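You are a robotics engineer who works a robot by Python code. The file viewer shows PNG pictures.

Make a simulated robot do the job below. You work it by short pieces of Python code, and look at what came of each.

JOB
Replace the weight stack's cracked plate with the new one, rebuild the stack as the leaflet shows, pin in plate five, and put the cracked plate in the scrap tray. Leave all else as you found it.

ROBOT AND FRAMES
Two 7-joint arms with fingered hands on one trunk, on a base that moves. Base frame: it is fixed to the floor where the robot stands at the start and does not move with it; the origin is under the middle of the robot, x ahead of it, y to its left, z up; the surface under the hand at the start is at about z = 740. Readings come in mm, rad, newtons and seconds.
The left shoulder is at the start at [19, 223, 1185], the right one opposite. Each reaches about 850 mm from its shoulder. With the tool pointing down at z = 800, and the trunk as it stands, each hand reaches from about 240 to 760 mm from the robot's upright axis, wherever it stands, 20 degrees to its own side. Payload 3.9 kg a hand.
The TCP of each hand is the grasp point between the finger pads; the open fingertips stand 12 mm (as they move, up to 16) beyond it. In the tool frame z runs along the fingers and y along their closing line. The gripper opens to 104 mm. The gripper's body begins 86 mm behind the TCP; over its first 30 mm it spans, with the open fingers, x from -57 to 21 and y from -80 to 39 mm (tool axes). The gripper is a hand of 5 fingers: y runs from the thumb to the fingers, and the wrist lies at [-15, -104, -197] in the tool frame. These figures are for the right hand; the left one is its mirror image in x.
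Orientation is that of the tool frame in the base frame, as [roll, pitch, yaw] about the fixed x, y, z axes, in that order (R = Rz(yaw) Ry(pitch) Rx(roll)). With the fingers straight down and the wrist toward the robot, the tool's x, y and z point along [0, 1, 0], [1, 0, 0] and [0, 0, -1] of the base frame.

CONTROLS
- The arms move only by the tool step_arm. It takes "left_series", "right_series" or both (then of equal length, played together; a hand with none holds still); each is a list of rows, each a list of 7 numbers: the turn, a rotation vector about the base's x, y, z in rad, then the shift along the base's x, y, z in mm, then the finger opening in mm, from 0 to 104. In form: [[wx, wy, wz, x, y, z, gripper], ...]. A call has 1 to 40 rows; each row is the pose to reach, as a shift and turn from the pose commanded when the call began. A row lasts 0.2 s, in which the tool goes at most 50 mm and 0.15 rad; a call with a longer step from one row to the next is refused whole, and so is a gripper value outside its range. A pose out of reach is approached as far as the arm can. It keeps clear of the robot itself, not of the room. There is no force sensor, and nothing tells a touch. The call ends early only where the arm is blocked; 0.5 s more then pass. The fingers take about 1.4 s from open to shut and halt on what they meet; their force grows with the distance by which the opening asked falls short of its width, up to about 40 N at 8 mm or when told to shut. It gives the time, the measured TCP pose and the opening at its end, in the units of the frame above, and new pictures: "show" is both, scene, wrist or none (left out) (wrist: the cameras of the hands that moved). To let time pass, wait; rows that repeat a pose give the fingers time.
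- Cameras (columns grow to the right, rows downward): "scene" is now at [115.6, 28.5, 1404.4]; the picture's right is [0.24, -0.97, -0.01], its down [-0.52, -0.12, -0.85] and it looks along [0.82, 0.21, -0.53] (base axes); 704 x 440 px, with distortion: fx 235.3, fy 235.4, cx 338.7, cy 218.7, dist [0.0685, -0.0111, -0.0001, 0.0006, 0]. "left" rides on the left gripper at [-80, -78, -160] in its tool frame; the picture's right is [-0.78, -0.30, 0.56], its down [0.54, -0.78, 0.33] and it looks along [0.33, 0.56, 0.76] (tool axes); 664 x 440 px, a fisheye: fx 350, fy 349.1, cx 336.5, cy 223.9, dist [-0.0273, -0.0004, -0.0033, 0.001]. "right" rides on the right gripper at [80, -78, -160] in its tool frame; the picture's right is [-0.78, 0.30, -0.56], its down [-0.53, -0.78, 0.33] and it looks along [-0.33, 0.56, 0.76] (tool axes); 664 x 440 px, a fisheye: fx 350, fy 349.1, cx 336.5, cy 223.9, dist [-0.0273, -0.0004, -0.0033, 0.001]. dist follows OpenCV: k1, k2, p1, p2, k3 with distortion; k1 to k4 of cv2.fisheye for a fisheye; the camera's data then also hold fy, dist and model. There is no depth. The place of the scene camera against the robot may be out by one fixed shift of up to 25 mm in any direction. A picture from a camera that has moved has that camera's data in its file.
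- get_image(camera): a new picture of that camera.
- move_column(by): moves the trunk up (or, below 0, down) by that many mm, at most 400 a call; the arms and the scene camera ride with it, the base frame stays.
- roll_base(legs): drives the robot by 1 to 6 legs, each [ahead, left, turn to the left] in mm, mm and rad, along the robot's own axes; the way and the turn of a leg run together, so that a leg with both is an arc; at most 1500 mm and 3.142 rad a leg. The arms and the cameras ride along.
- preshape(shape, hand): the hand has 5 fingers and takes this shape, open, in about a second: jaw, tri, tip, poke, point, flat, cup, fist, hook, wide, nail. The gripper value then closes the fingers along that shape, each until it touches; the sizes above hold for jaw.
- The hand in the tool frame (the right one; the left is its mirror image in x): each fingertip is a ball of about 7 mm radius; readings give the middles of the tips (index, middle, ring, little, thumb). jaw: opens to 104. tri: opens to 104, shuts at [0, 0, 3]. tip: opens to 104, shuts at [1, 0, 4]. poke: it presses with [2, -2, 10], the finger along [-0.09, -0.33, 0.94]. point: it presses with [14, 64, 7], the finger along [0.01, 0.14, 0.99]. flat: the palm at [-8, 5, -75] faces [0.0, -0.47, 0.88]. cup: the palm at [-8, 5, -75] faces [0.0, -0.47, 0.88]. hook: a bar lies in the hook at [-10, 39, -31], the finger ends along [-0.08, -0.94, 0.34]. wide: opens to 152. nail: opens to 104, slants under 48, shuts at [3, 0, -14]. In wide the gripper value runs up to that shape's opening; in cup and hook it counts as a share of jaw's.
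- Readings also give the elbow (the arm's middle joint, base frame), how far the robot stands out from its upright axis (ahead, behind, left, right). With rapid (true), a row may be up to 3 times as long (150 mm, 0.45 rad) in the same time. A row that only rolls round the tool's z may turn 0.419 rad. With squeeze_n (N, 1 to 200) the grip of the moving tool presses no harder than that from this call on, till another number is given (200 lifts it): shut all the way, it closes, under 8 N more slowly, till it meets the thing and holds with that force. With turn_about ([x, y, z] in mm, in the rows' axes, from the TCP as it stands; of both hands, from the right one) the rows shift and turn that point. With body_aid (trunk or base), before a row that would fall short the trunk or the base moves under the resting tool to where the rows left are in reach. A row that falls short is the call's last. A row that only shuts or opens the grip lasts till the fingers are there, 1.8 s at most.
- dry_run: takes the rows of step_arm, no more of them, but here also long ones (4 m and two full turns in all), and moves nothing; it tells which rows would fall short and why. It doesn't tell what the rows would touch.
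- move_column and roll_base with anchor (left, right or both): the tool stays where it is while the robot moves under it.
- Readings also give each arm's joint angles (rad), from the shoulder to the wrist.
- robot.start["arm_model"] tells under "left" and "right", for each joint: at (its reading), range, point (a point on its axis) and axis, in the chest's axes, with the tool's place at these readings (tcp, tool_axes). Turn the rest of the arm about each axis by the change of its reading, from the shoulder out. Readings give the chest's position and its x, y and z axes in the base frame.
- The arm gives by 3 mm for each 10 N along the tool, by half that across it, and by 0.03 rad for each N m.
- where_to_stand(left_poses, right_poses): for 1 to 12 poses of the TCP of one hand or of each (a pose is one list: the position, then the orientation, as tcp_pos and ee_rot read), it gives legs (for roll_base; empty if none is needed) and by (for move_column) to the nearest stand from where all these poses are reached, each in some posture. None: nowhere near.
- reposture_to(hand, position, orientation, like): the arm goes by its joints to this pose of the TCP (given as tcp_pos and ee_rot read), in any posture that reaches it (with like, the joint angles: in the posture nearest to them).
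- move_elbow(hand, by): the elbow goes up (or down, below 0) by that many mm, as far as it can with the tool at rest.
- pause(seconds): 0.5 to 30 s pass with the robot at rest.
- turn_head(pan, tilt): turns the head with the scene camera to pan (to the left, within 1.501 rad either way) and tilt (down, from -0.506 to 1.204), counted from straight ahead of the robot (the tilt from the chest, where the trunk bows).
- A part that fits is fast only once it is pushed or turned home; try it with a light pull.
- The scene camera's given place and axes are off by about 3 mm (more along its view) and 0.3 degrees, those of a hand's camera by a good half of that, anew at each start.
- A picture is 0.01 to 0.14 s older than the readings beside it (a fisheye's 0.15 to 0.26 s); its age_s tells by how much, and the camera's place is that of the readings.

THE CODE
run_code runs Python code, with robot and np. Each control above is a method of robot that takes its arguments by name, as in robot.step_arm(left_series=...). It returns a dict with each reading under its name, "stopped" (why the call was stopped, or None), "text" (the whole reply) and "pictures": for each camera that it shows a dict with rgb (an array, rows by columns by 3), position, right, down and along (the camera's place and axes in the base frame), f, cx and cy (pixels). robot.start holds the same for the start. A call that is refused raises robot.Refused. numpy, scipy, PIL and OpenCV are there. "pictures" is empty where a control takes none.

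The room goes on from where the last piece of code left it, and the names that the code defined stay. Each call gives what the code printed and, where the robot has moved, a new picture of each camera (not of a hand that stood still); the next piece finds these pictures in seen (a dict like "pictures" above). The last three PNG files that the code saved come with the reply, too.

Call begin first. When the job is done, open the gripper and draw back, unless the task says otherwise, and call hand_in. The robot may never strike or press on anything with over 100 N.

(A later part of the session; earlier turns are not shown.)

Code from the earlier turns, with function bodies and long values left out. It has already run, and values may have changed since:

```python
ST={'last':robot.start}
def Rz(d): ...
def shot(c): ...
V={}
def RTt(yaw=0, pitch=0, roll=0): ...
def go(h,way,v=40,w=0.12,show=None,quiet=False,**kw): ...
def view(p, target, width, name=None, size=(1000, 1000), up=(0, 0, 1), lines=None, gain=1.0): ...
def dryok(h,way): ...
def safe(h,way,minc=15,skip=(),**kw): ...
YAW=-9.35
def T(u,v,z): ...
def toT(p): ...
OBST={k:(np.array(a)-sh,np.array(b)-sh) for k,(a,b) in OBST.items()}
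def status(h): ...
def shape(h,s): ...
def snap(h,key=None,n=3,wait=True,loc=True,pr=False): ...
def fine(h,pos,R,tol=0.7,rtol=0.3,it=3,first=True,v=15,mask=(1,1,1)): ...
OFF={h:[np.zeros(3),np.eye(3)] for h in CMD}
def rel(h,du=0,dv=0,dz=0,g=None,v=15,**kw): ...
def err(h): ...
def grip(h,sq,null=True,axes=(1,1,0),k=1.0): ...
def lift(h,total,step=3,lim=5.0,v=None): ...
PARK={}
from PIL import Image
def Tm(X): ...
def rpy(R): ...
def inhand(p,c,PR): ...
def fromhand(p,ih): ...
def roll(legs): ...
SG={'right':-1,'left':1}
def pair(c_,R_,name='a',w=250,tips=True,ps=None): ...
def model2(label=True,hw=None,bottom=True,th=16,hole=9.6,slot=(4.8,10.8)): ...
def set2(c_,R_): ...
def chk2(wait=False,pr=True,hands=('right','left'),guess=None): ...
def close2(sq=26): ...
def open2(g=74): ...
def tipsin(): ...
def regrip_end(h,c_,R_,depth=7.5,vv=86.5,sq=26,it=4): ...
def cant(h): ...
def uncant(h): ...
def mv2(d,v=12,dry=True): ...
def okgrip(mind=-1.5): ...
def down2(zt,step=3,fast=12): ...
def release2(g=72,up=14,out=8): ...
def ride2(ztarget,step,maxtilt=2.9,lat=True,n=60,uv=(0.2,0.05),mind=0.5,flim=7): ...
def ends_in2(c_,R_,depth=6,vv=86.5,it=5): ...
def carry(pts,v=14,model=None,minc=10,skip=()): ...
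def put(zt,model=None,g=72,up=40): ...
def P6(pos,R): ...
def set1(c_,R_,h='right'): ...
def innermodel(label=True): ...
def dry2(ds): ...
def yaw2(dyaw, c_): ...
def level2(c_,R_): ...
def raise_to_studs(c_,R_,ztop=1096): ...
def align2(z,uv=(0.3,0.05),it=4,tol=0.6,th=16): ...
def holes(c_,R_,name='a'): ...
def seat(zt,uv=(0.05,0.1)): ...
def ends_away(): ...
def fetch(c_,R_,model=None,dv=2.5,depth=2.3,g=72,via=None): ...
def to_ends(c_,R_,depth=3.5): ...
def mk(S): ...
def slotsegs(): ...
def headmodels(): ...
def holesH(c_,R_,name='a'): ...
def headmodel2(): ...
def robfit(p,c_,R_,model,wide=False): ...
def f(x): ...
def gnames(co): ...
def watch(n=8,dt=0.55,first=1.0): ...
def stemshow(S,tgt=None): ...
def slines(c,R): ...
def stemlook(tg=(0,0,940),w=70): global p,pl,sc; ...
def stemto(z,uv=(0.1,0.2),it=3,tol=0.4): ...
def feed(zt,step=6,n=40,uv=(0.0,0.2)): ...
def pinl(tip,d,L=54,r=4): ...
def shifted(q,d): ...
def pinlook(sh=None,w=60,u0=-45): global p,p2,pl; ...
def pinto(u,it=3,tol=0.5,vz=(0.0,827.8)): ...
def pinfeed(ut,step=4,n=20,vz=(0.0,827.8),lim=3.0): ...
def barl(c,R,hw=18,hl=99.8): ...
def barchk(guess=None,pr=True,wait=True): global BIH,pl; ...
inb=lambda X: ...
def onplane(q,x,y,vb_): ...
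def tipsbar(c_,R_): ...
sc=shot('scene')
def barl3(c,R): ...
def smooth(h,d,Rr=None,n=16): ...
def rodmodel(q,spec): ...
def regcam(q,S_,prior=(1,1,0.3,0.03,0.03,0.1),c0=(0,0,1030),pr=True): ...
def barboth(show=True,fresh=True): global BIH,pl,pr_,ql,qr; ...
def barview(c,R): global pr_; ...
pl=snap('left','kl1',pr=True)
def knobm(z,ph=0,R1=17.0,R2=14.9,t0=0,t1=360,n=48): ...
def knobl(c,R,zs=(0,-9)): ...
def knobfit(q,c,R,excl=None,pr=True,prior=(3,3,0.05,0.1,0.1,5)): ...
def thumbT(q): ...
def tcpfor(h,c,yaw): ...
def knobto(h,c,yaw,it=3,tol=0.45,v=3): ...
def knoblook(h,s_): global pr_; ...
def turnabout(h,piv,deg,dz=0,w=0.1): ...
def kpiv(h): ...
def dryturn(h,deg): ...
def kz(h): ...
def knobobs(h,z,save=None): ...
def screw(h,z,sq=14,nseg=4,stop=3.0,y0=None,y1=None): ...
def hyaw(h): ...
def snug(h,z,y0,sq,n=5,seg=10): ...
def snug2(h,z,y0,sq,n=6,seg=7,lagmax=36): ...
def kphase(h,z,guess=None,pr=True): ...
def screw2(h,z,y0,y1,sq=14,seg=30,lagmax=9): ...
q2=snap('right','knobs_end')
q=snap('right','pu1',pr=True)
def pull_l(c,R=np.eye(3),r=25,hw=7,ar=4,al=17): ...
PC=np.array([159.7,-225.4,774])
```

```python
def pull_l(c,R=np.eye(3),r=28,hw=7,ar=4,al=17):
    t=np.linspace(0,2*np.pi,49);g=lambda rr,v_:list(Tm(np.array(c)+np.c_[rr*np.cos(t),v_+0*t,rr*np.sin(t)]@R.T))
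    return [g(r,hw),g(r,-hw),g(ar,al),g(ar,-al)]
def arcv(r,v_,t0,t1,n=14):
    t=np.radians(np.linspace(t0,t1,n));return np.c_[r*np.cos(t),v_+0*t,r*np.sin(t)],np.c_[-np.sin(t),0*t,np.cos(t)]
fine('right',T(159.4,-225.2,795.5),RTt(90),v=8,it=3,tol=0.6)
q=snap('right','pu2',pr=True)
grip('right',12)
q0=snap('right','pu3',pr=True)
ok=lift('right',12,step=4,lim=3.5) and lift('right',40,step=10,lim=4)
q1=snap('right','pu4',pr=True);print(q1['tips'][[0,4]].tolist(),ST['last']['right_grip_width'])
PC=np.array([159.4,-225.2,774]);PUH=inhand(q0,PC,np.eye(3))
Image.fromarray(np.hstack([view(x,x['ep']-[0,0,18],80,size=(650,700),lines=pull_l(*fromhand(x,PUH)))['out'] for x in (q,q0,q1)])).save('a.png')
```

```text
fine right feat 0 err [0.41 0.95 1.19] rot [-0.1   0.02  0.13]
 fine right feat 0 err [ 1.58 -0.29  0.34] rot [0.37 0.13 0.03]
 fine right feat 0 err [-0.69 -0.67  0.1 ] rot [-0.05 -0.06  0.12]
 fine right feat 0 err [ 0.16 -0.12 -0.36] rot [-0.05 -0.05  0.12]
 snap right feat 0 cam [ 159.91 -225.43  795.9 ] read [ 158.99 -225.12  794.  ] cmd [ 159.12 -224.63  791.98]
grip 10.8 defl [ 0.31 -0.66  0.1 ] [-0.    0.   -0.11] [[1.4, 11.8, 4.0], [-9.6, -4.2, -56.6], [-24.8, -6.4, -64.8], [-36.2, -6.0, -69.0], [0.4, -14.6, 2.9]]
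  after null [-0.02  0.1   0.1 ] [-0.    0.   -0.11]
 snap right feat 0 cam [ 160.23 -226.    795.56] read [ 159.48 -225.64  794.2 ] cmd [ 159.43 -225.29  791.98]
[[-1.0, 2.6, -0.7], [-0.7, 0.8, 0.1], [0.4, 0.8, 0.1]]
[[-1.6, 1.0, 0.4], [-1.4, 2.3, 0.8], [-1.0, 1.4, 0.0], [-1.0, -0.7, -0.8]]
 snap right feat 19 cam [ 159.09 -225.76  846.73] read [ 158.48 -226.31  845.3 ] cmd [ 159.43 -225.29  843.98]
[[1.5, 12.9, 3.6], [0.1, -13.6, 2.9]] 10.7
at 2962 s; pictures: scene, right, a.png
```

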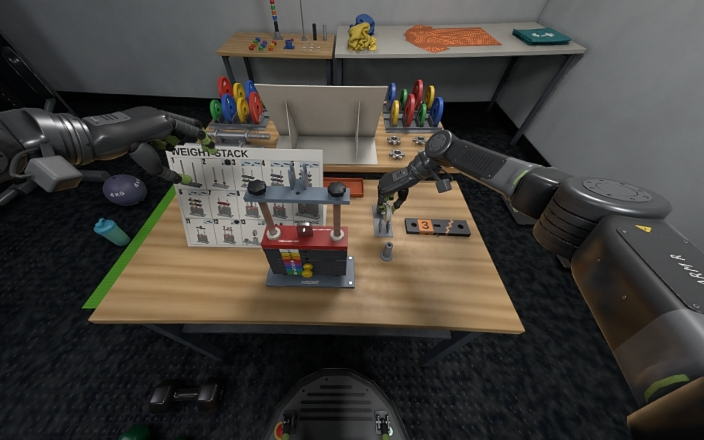

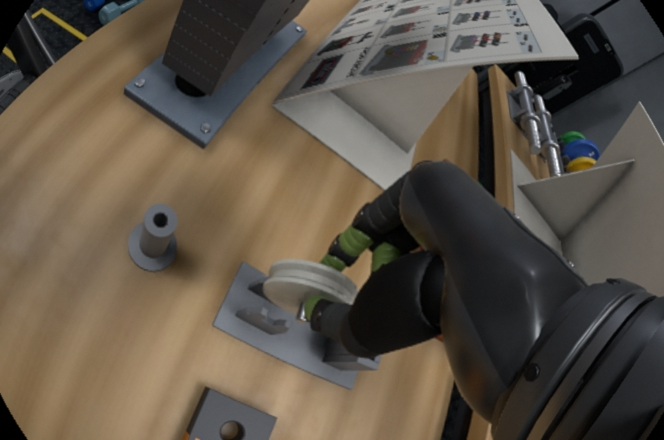

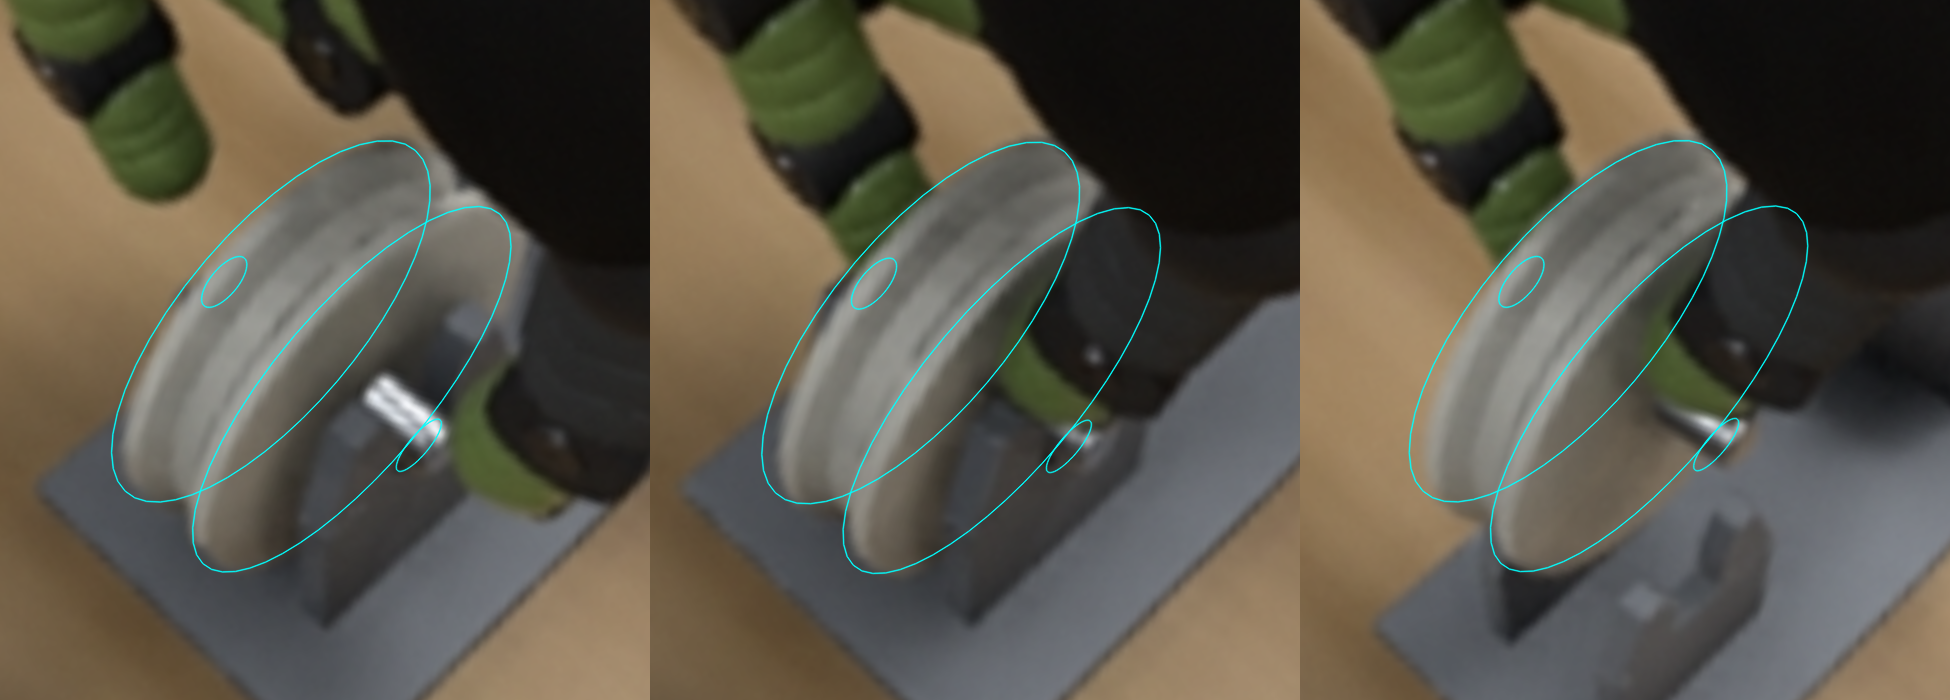

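```python
R90=RTt(90)
safe('right',[(T(150,-225,950),R90),(T(100,-200,1110),R90),(T(40,-130,1170),R90),(T(25,0,1168),R90)],v=25,minc=20)
OFF['right']=[np.zeros(3),np.eye(3)]
fine('right',T(25.3,0.8,1148),R90,v=8,it=2)
FKL=barl3((0.2,0.05,1058.6),np.eye(3))[4:5];FKL.append([T(*(toT(x)*[1,-1,1])) for x in FKL[0]])
def pulook(w=80):
    global q,pl,sc
    q=snap('right','pu5');pl=snap('left','pu5l',wait=False);sc=shot('scene');c,R=fromhand(q,PUH);print('pulley',c,rpy(R),'nf',q['nf'],pl['nf'],'e',err('right')[0],q['tips'][[0,4]].tolist())
    tg=T(25,0,(c[2]+1090)/2)
    Image.fromarray(np.vstack([np.hstack([view(x,tg,w,size=(650,700),gain=1.3,lines=L_)['out'] for x in (q,pl,sc)]) for L_ in (pull_l(c,R)+FKL,None)])).save('a.png');return c,R
c,R=pulook(95)
```

```text
min clear 43 at [ 158.25 -225.25  857.23]
clear {'holder': (48, 0), 'cradle': (43, 0)}
every row is in reach
right t 2967.3 T [  24.36   -0.2  1169.9 ] err [-0.64 -0.2   1.9 ] rot [-0.09  0.11  0.09] g 10.6 q [ 1.93  0.29 -1.53  1.39  2.13 -1.17 -0.44]
 fine right feat 54 err [-0.38  1.7   1.74] rot [-0.11  0.16  0.09]
 fine right feat 50 err [0.49 0.03 0.06] rot [-0.07  0.17  0.11]
pulley [  24.74    1.89 1126.6 ] [0.01 0.22 0.03] nf 50 97 e [0.52 0.74 1.58] [[1.5, 12.9, 3.6], [0.6, -12.4, 1.9]]
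at 2971 s; pictures: scene, right, a.png
```

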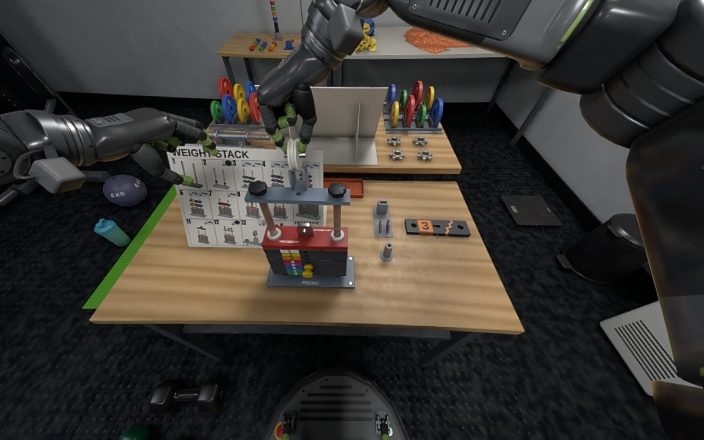

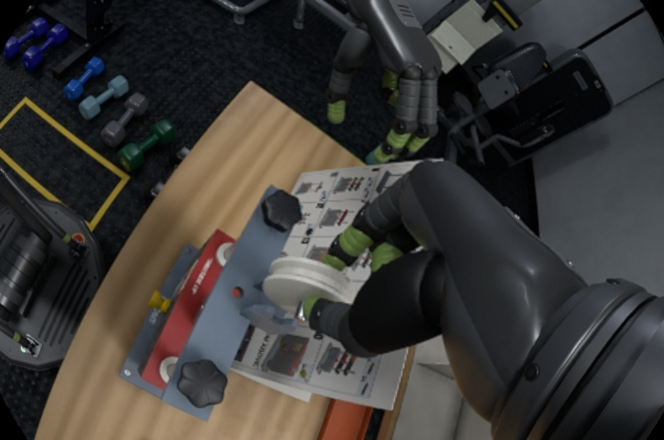

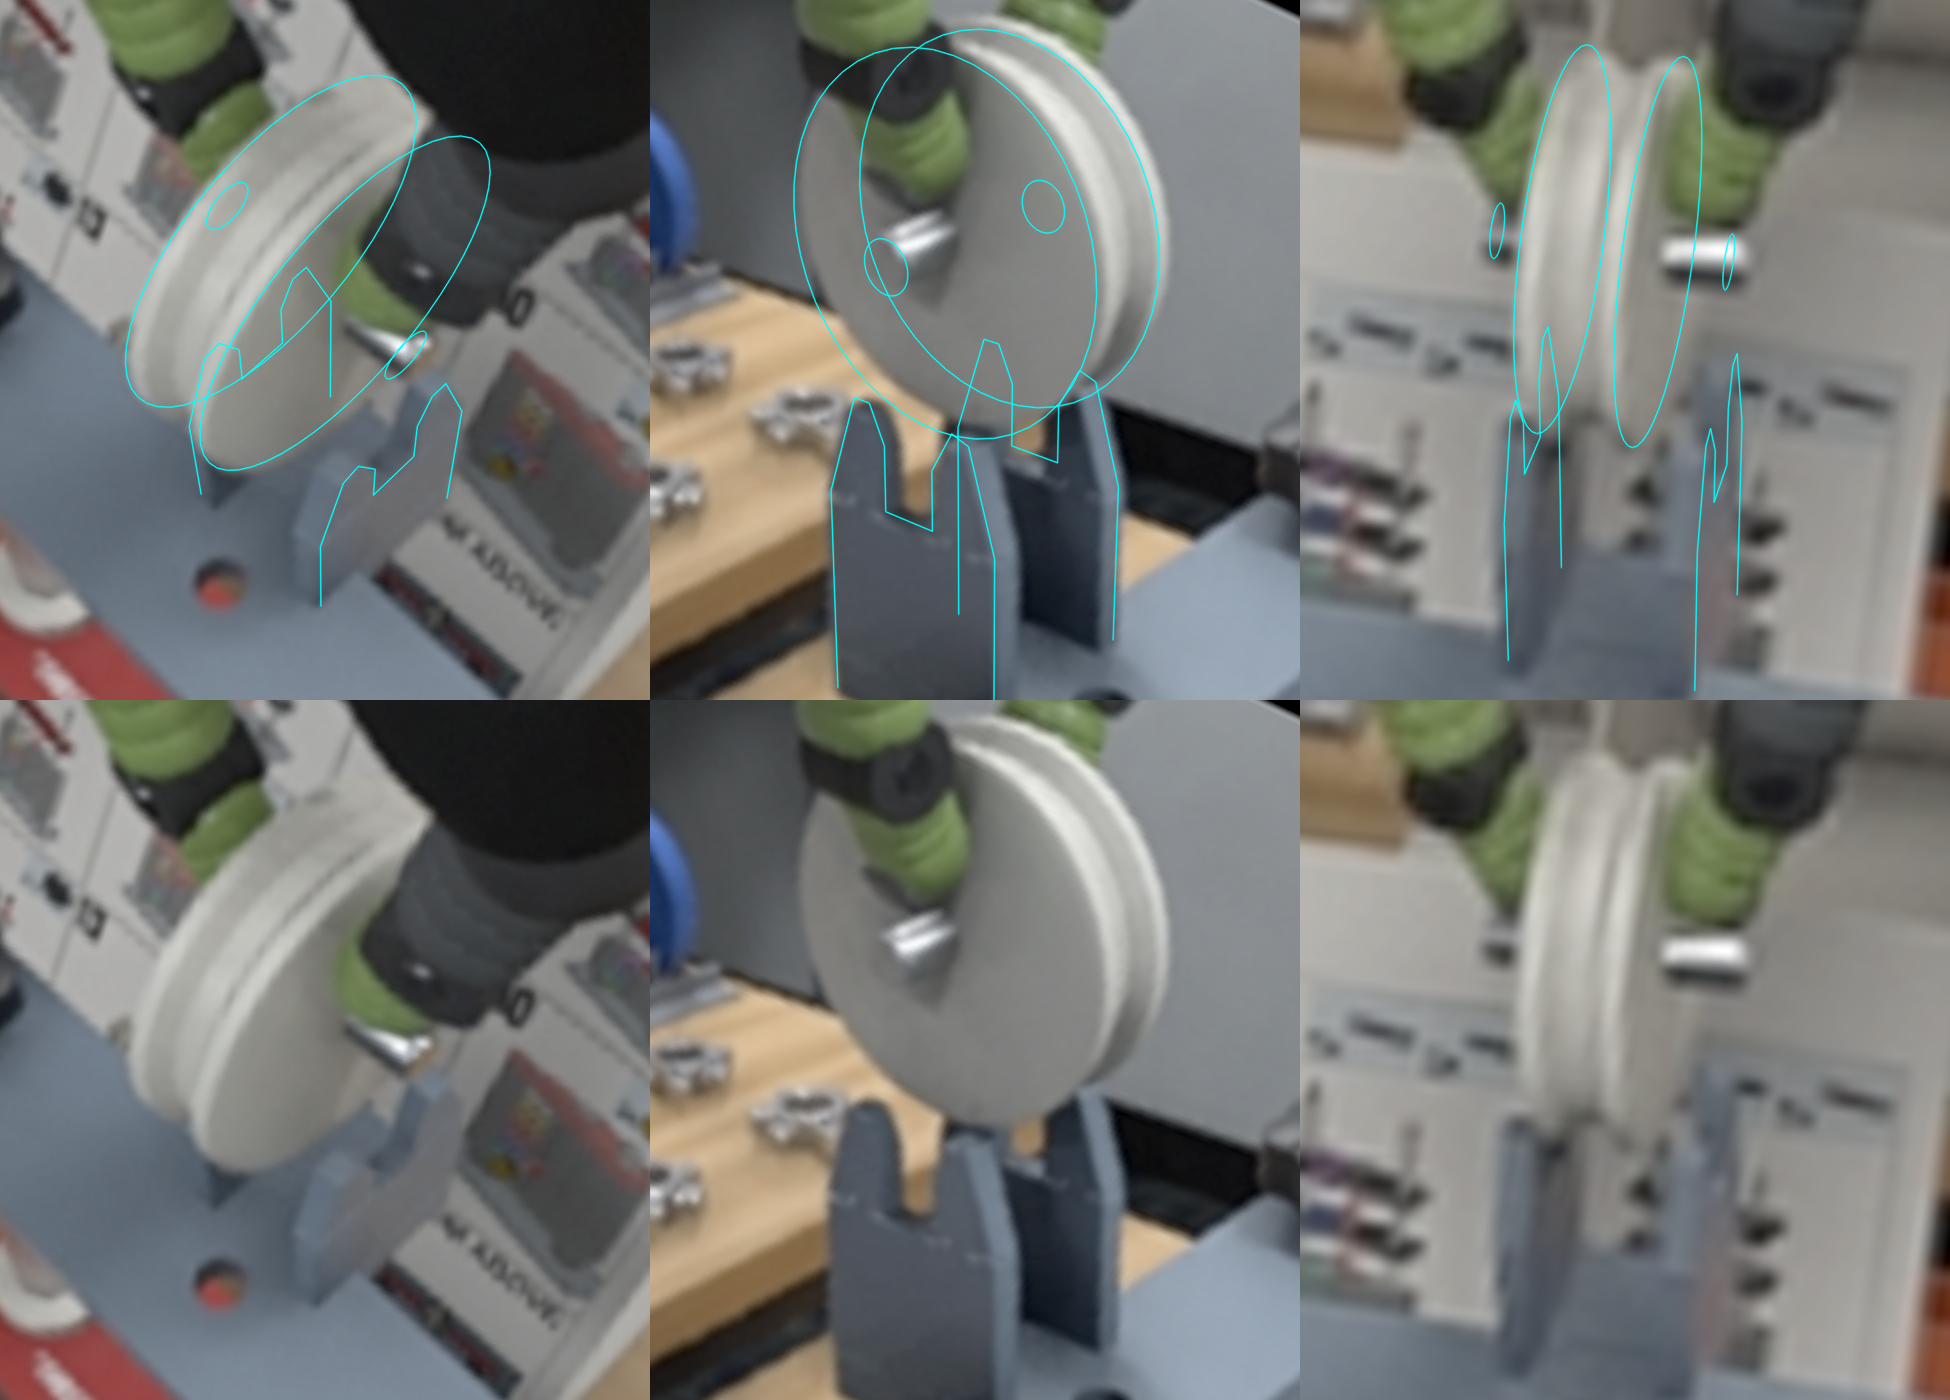

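```python
PUH=inhand(q,c+[-1.5,-0.7,1.6],R)
def puto(z,it=2,uv=(25.3,0.1),v=3):
    for i in range(it+1):
        q=snap('right',n=1);c,R=fromhand(q,PUH);e=np.array([*uv,z])-c;print(' pulley',c,'e',err('right')[0])
        if (np.abs(e[:2]).max()<0.7 and abs(e[2])<1.2) or i==it: break
        rel('right',*(0.9*e),v=v,quiet=True)
puto(1126,it=1);puto(1104,it=3)
c,R=pulook(80)
```

```text
pulley [  23.24    1.21 1128.2 ] e [0.42 0.72 1.58]
 pulley [  25.55    0.47 1126.82] e [0.05 0.65 2.26]
 pulley [  25.42    0.58 1126.98] e [0.05 0.65 2.26]
 pulley [  25.53   -0.38 1105.49] e [-0.27  0.6   1.34]
 pulley [  25.      0.29 1103.89] e [-1.38  0.16  1.28]
pulley [  24.92    0.41 1103.95] [0.01 0.2  0.05] nf 51 97 e [-1.36  0.06  1.28] [[0.9, 10.9, 3.9], [0.9, -13.9, 2.7]]
at 2977 s; pictures: scene, right, a.png
```

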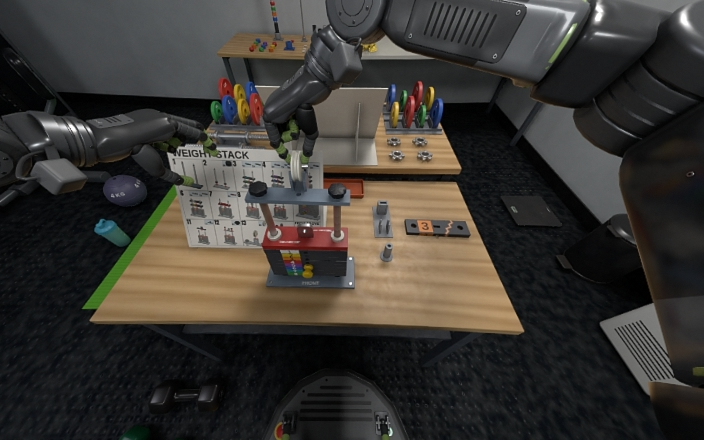

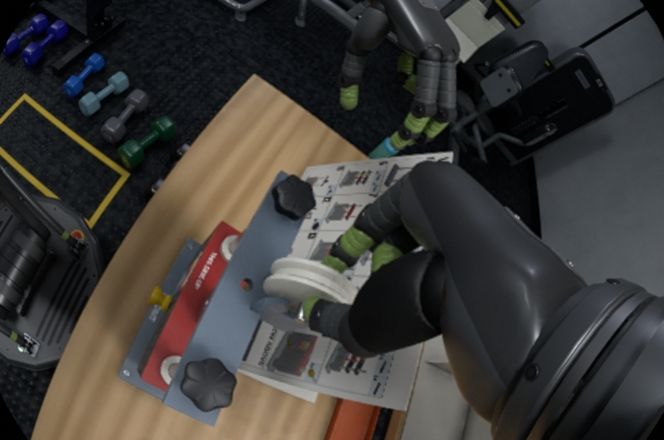

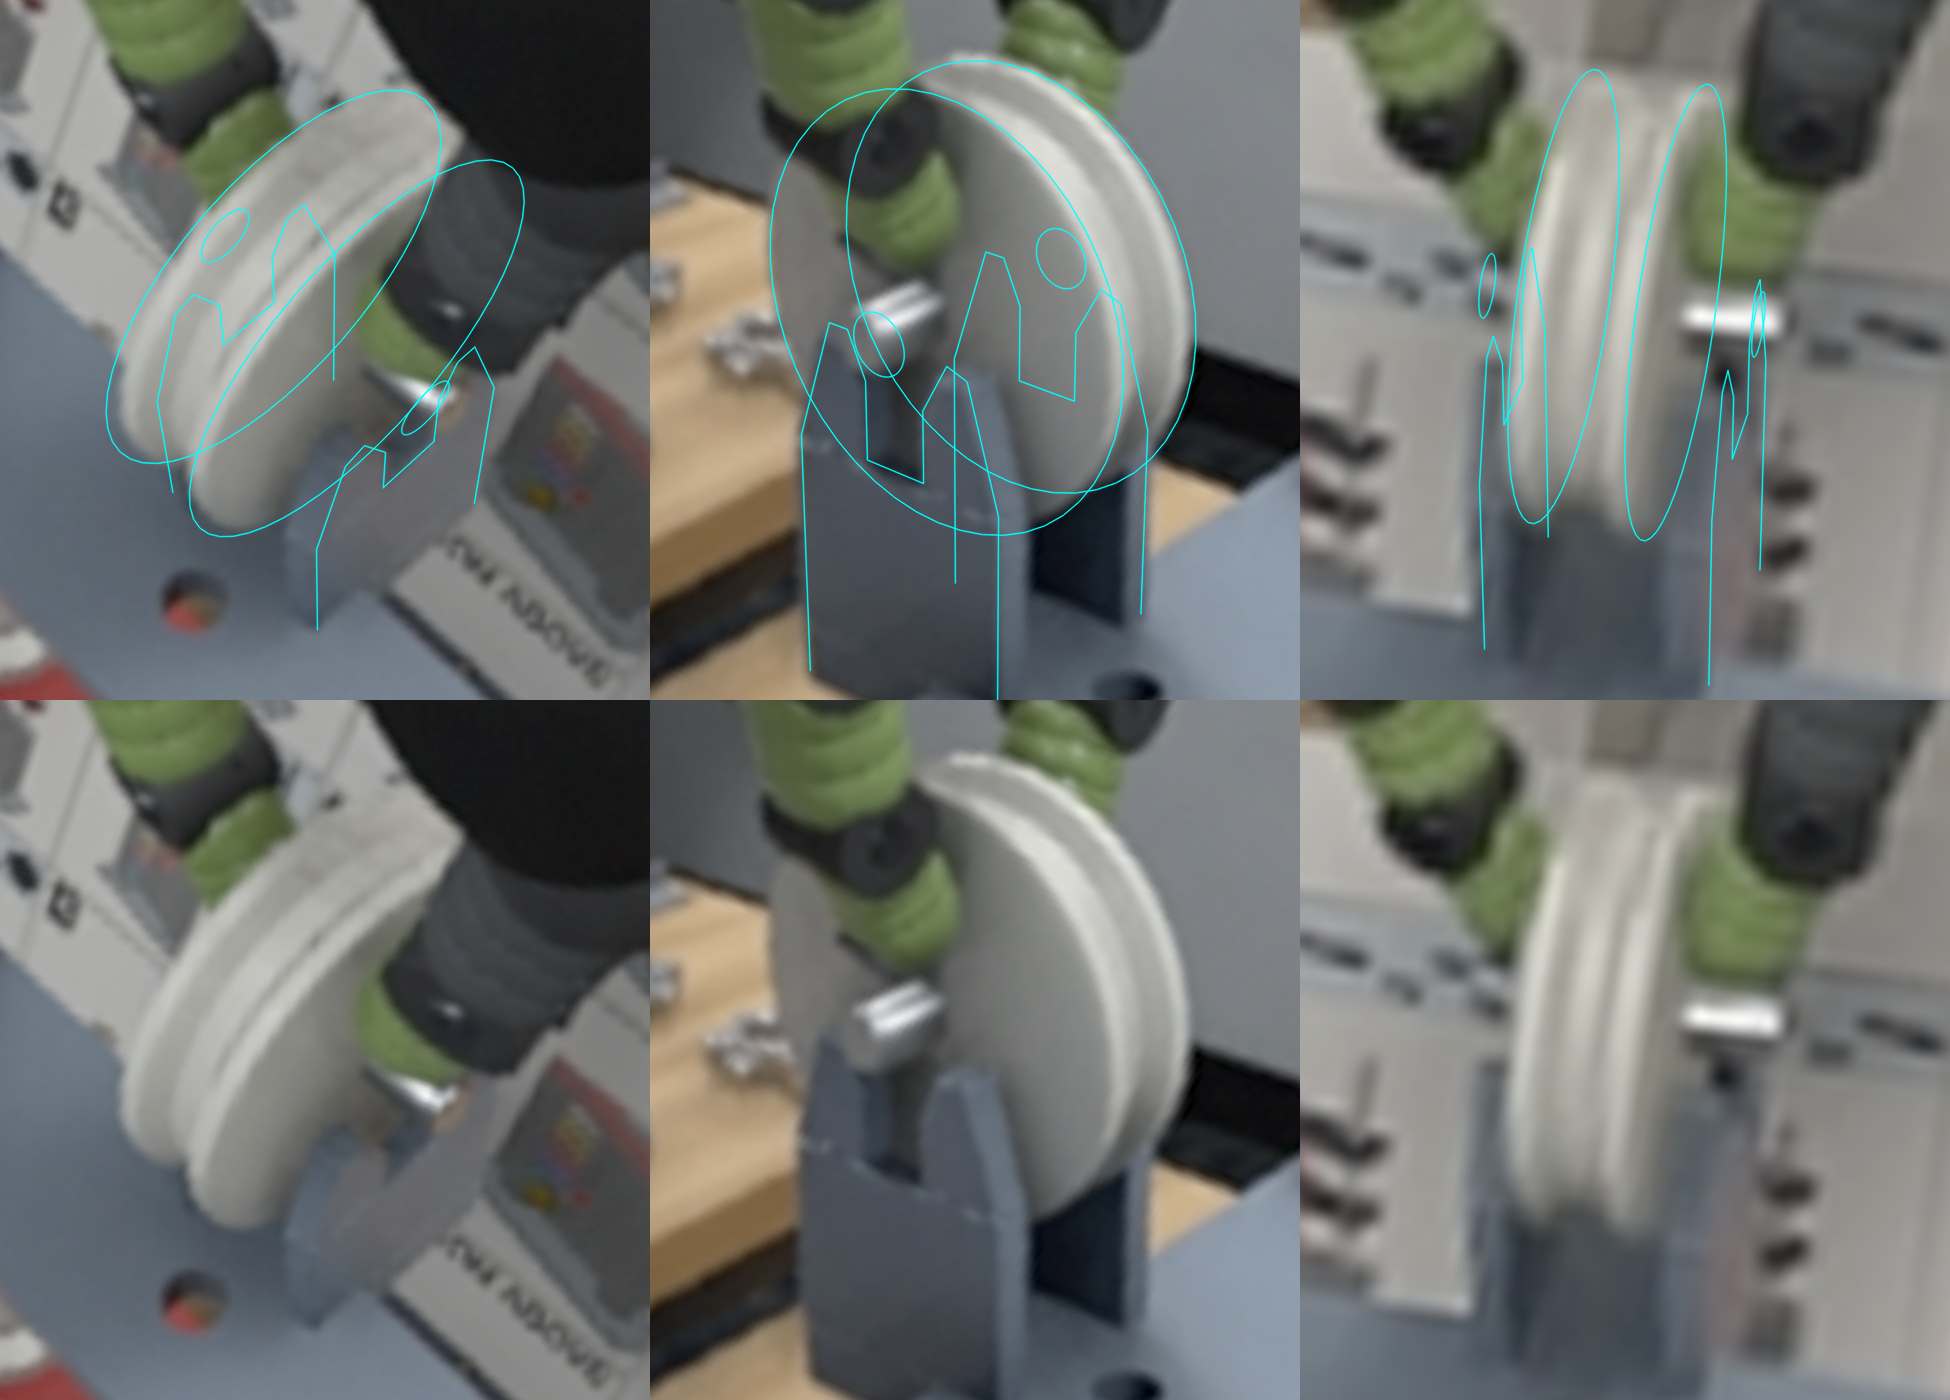

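```python
ST['e0right']=err('right')
for i in range(7):
    q=snap('right',n=1,wait=False);c,R=fromhand(q,PUH);e=err('right')[0];print(c.round(1),e.round(1),q['tips'][[0,4]].tolist())
    if e[2]>4.0 or c[2]<1087.5: break
    rel('right',np.clip(0.6*(24.8-c[0]),-0.8,0.8),np.clip(0.6*(0.3-c[1]),-0.8,0.8),-3.5 if c[2]>1093 else -2,v=1.8,quiet=True)
c,R=pulook(80)
```

```text
[  24.9    0.4 1104. ] [-1.4  0.1  1.3] [[0.9, 10.9, 3.9], [0.9, -13.9, 2.7]]
[  24.9    0.6 1102.6] [1.4 1.  1.5] [[0.9, 10.9, 3.9], [0.9, -13.9, 2.7]]
[  25.5    0.7 1098.3] [-0.2  2.4  2.4] [[0.9, 10.9, 3.9], [0.9, -13.9, 2.7]]
[  25.1    0.1 1094.9] [-0.9  1.1  3.1] [[0.9, 10.9, 3.9], [0.4, -13.9, 2.5]]
[  25.1    0.  1092.3] [0.5 0.6 3. ] [[0.9, 10.9, 3.9], [0.4, -13.9, 2.5]]
[  24.4    0.6 1091.4] [-0.4  0.7  3.4] [[0.9, 10.9, 3.9], [0.4, -13.9, 2.5]]
[  23.5    0.4 1088.5] [-1.2  2.3  4. ] [[0.9, 10.9, 3.9], [0.4, -13.9, 2.5]]
pulley [  23.47    0.75 1088.7 ] [0.09 0.13 0.03] nf 43 97 e [-1.87  2.44  5.78] [[0.9, 10.9, 3.9], [0.4, -13.9, 2.5]]
at 2982 s; pictures: scene, right, a.png
```

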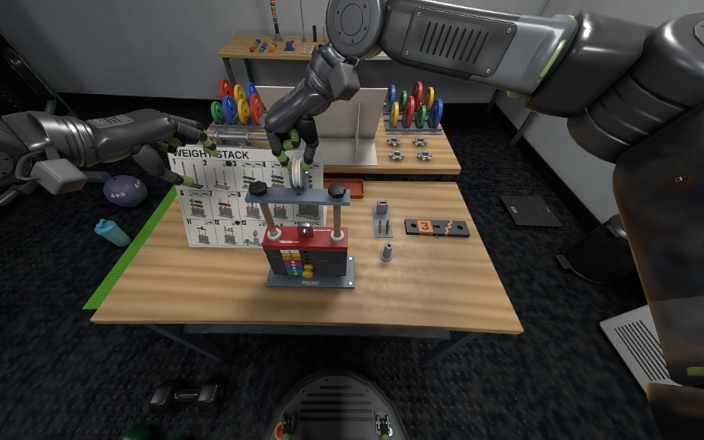

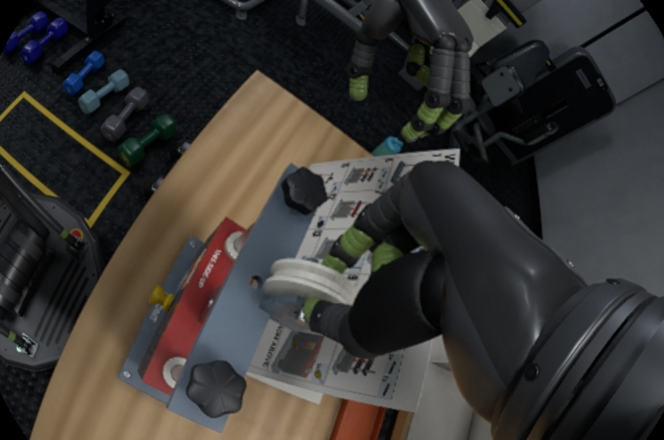

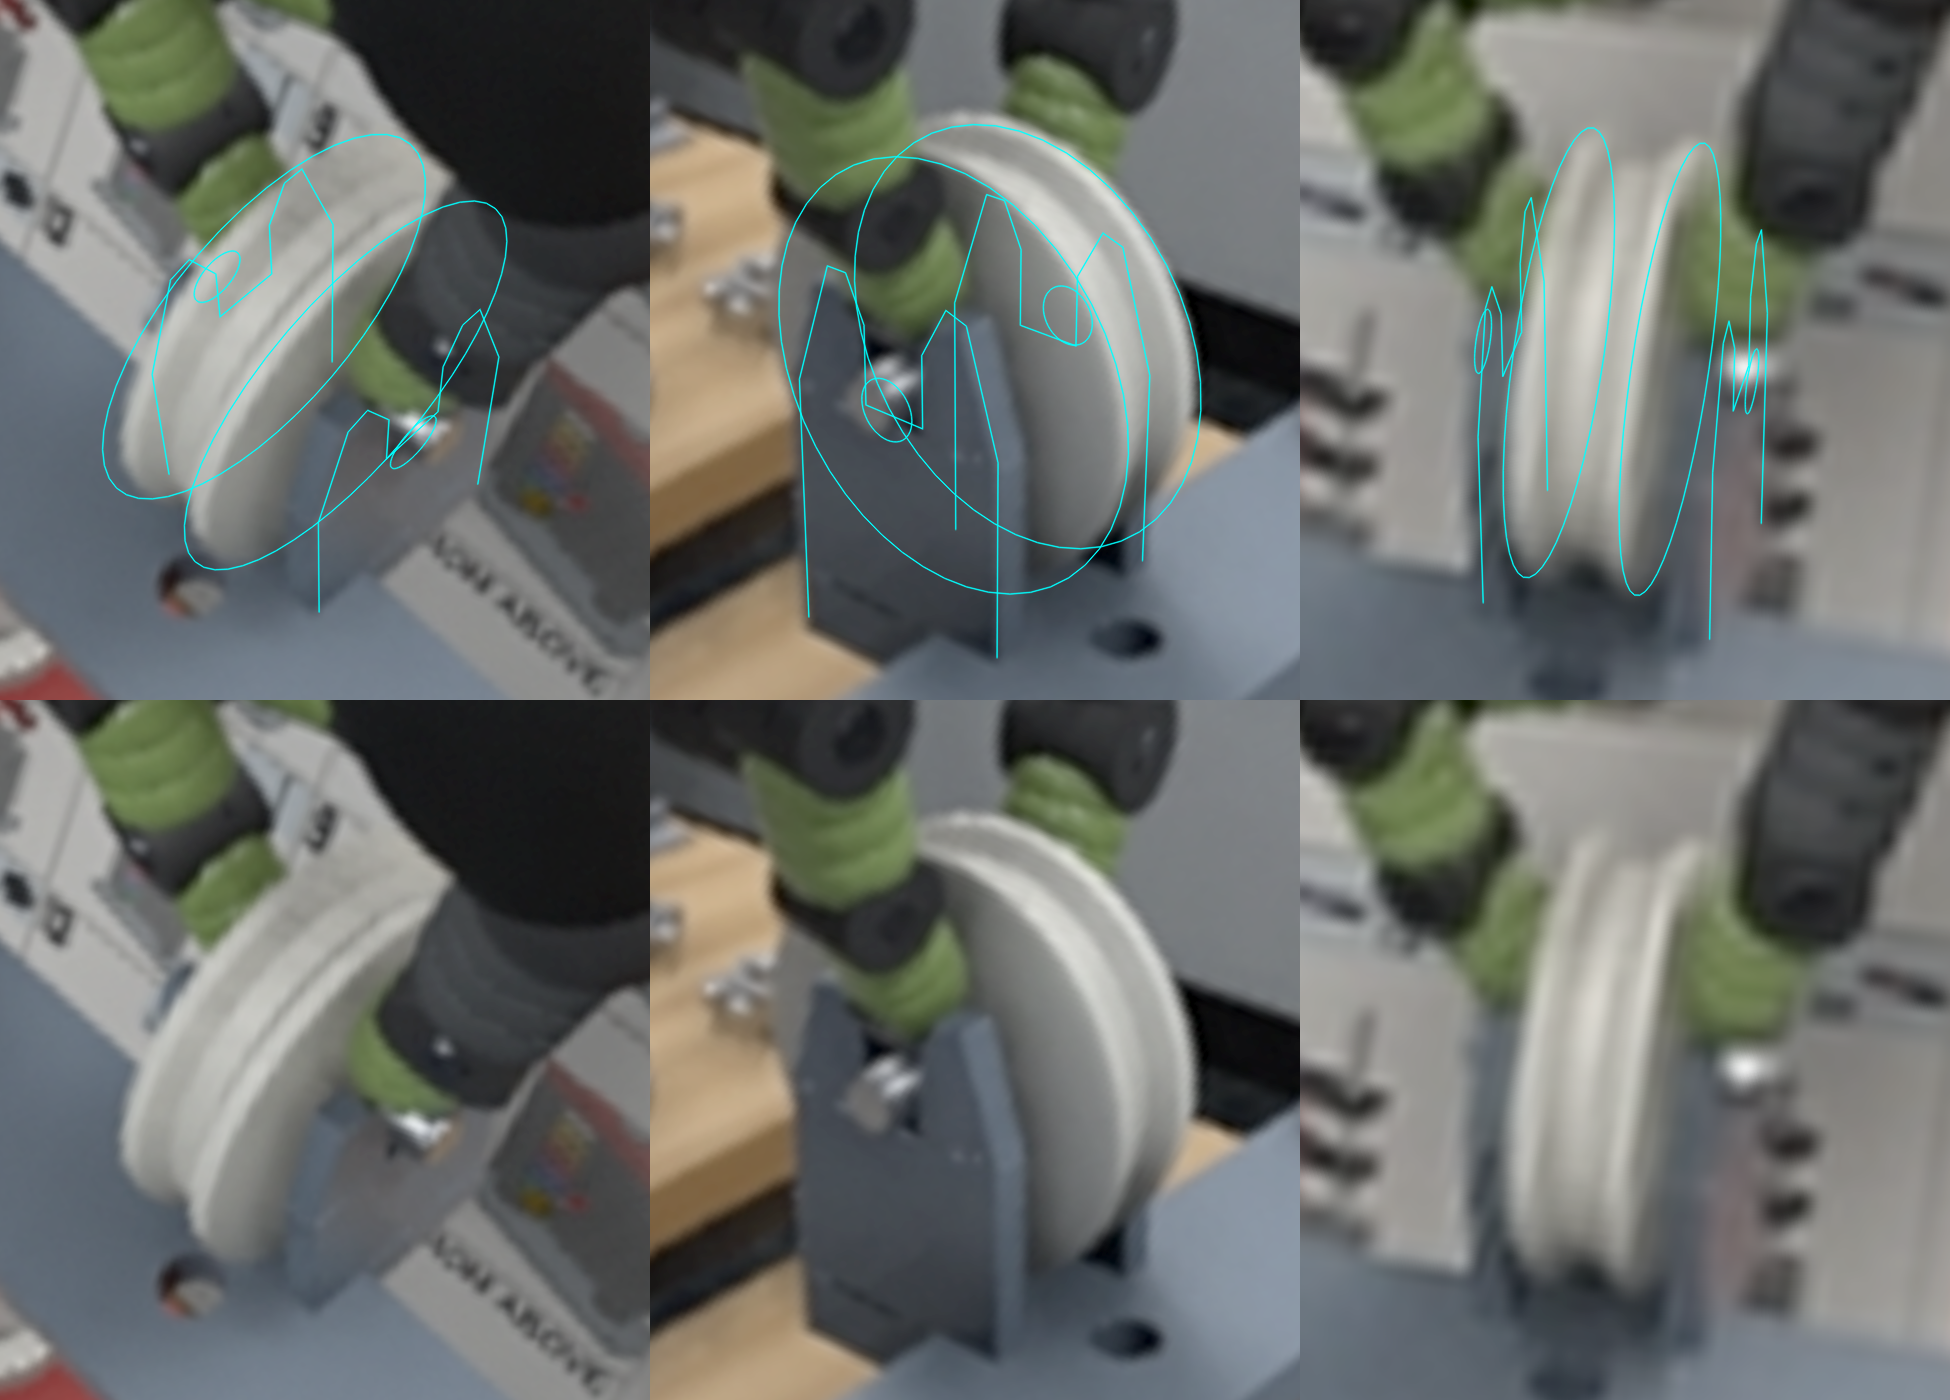

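```python
import inspect
status('right'); status('left')
print(OBST)
print(PARK)
```

```text
right t 2982.3 T [  25.38    0.37 1108.3 ] err [-1.87  2.44  5.78] rot [-0.05  0.13  0.17] g 11.5 q [ 1.83  0.31 -1.58  1.47  2.05 -1.06 -0.45]
left t 2982.3 T [  24.72  180.46 1104.  ] err [-4.82 -0.29  0.6 ] rot [-0.05 -0.3  -0.  ] g 52.9 q [ 1.98  1.46 -1.85  2.19  1.41 -0.55  0.29]
{'table': (array([-142.6, -533.8,  700. ]), array([415.4, 529.2, 740. ])), 'base': (array([ -48.6, -122.8,  740. ]), array([ 51.4, 127.2, 750. ])), 'plates': (array([ -29., -100.,  750.]), array([ 29., 100., 920.])), 'rodL': (array([ -8,  67, 750]), array([   8,   83, 1065])), 'rodR': (array([ -8, -83, 750]), array([   8,  -67, 1065])), 'post': (array([  42, -243,  740]), array([  76, -209,  800])), 'holder': (array([ 135.4, -250.8,  740. ]), array([ 260.4, -198.8,  797. ])), 'cradle': (array([ 130, -245,  740]), array([ 190, -205,  802])), 'knobL': (array([ -17.,   58., 1058.]), array([  17.,   92., 1078.])), 'cracked': (array([ 139., -503.,  739.]), array([ 201., -301.,  756.])), 'stem': (array([ -5., -19., 919.]), array([  5.,  19., 957.])), 'pin': (array([-58., -13., 815.]), array([-28.,  13., 841.])), 'xbar': (array([ -18., -100., 1048.]), array([  18.,  100., 1058.])), 'fork': (array([   8.,  -15., 1048.]), array([  42.,   15., 1103.])), 'knobR': (array([ -17.,  -92., 1058.]), array([  17.,  -58., 1078.]))}
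{'head': (array([ -96.55, -400.71,  752.46]), array([[ 0.16,  0.99,  0.  ],
       [ 0.99, -0.16,  0.  ],
       [ 0.  ,  0.  , -1.  ]])), 'p1': (array([  77.46, -397.57,  754.99]), array([[ 1.  ,  0.01, -0.01],
       [-0.01,  1.  , -0.  ],
       [ 0.01,  0.  ,  1.  ]])), 'p2': (array([-106.55,    4.06,  755.41]), array([[ 1.,  0., -0.],
       [-0.,  1., -0.],
       [ 0.,  0.,  1.]])), 'cracked': (array([ 170.03, -402.04,  756.68]), array([[ 1.  ,  0.02, -0.  ],
       [-0.02,  1.  , -0.  ],
       [ 0.  ,  0.  ,  1.  ]]))}
at 2982 s; pictures: none, as the robot has not moved
```

```python
rel('right',dz=3.5,v=4)
go('right',[(None,None,25)],quiet=True)
go('right',[(None,None,45)])
q=snap('right','pu6');pl=snap('left','pu6l',wait=False);sc=shot('scene')
tg=T(25,0,1090)
Image.fromarray(np.hstack([view(x,tg,110,size=(650,700),gain=1.3)['out'] for x in (q,pl,sc)])).save('a.png')
print(q['tips'])
```

```text
right t 2982.6 T [  25.43    0.08 1108.6 ] err [-1.83  2.14  2.58] rot [-0.18  0.24  0.22] g 11.5 q [ 1.83  0.31 -1.58  1.47  2.05 -1.07 -0.45]
right t 2985.0 T [  27.3    -0.83 1107.8 ] err [0.05 1.23 1.78] rot [-0.18  0.24  0.17] g 44.2 q [ 1.83  0.31 -1.58  1.46  2.05 -1.07 -0.45]
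[[ -0.7  28.9   4.4]
 [ -8.9  -3.8 -48. ]
 [-24.8  -7.2 -55.1]
 [-36.9  -7.8 -62.2]
 [ -0.2 -30.8   3.5]]
at 2985 s; pictures: scene, right, a.png
```

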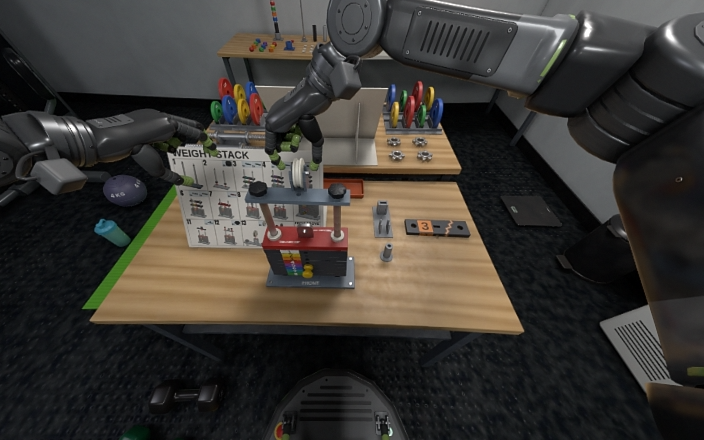

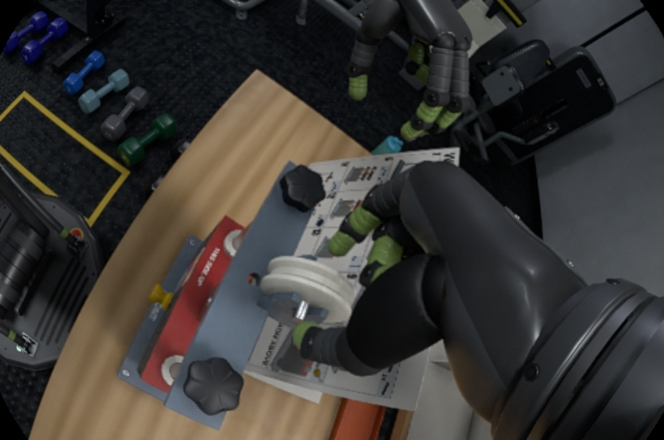

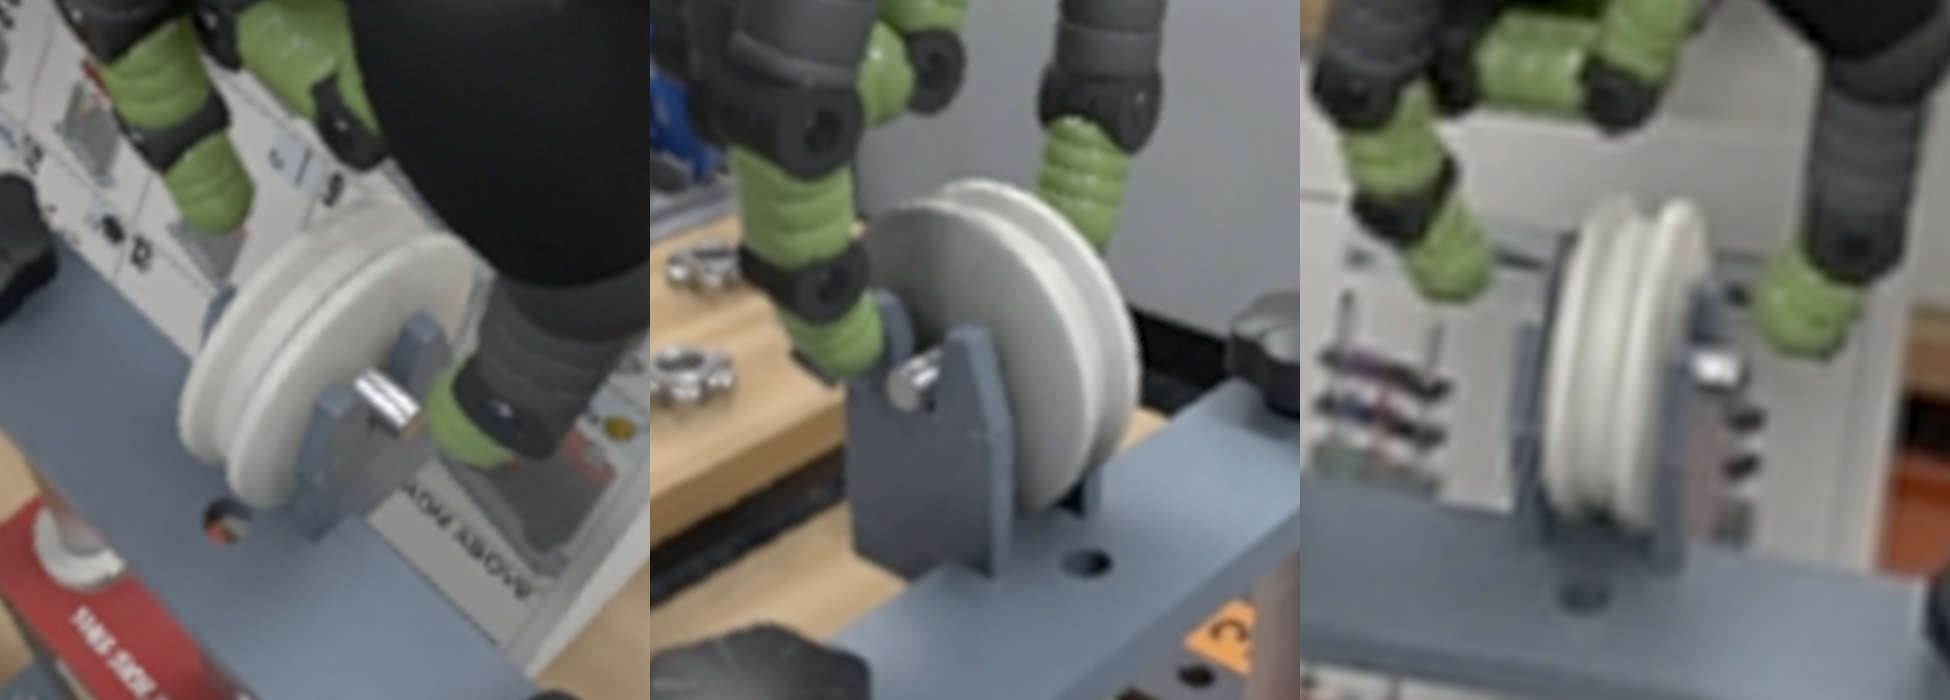

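```python
rel('right',dz=25,v=10,quiet=True)
rel('right',dz=35,v=20)
OBST['pulley']=(np.array([-3.,-19,1060]),np.array([53.,19,1118]))
q=snap('right','pu7');pl=snap('left','pu7l',wait=False);sc=shot('scene')
tg=T(25,0,1090)
Image.fromarray(np.hstack([view(x,tg,110,size=(650,700),gain=1.3)['out'] for x in (q,pl,sc)])).save('a.png')
print(list(V.keys()))
```

```text
right t 2987.1 T [  28.03    0.3  1170.  ] err [0.77 2.37 3.98] rot [-0.05  0.24  0.17] g 44.2 q [ 1.93  0.28 -1.52  1.37  2.13 -1.18 -0.45]
['l1', 'l2', 'r0', 'l3', 'r3', 'l4', 'l5', 'r4', 'r5', 'l0', 'rs', 'r6', 'r7', 't', 't2', 'cradle_after', 'knobs', 'knobR_inhand', 'knobR_table', 'knobL_inhand', 'knobL_table', 'bar_grip0', 'bar_inhand', 'bar_table', 'pin_post', 'stem_grip', 'stem_inhand', 'stem_parked', 'head_grip', 'head_inhand', 'head_down', 'head_parked', 'p1_grip', 'p1_inhand', 'after_drop', 'p1_flat', 'up1', 'up2', 'up3', 'up4', 'up5', 'up6', 'up7', 'p1flat', 't_g0', 't_g1', 'p2_grip', 'tray_r', 'head0', 'st1', 'st2', 'st3', 'st4', 'st4l', 'st5', 'st5l', 'st6', 'st6l', 'st7', 'st7l', 'stem_in', 'stem_inl', 'pin1', 'pin1l', 'pin2', 'pin3', 'pin4', 'pin4l', 'pin5', 'pin5l', 'pin_in', 'pin_inl', 'bar1', 'bar2', 'bar3', 'bar4', 'bar_on', 'kl1', 'kl2', 'kl3', 'kr1', 'kr2', 'kr3', 'knobs_end', 'pu0', 'pu1', 'pu2', 'pu3', 'pu4', 'pu5', 'pu5l', 'pu6', 'pu6l', 'pu7', 'pu7l']
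at 2988 s; pictures: scene, right, a.png
```

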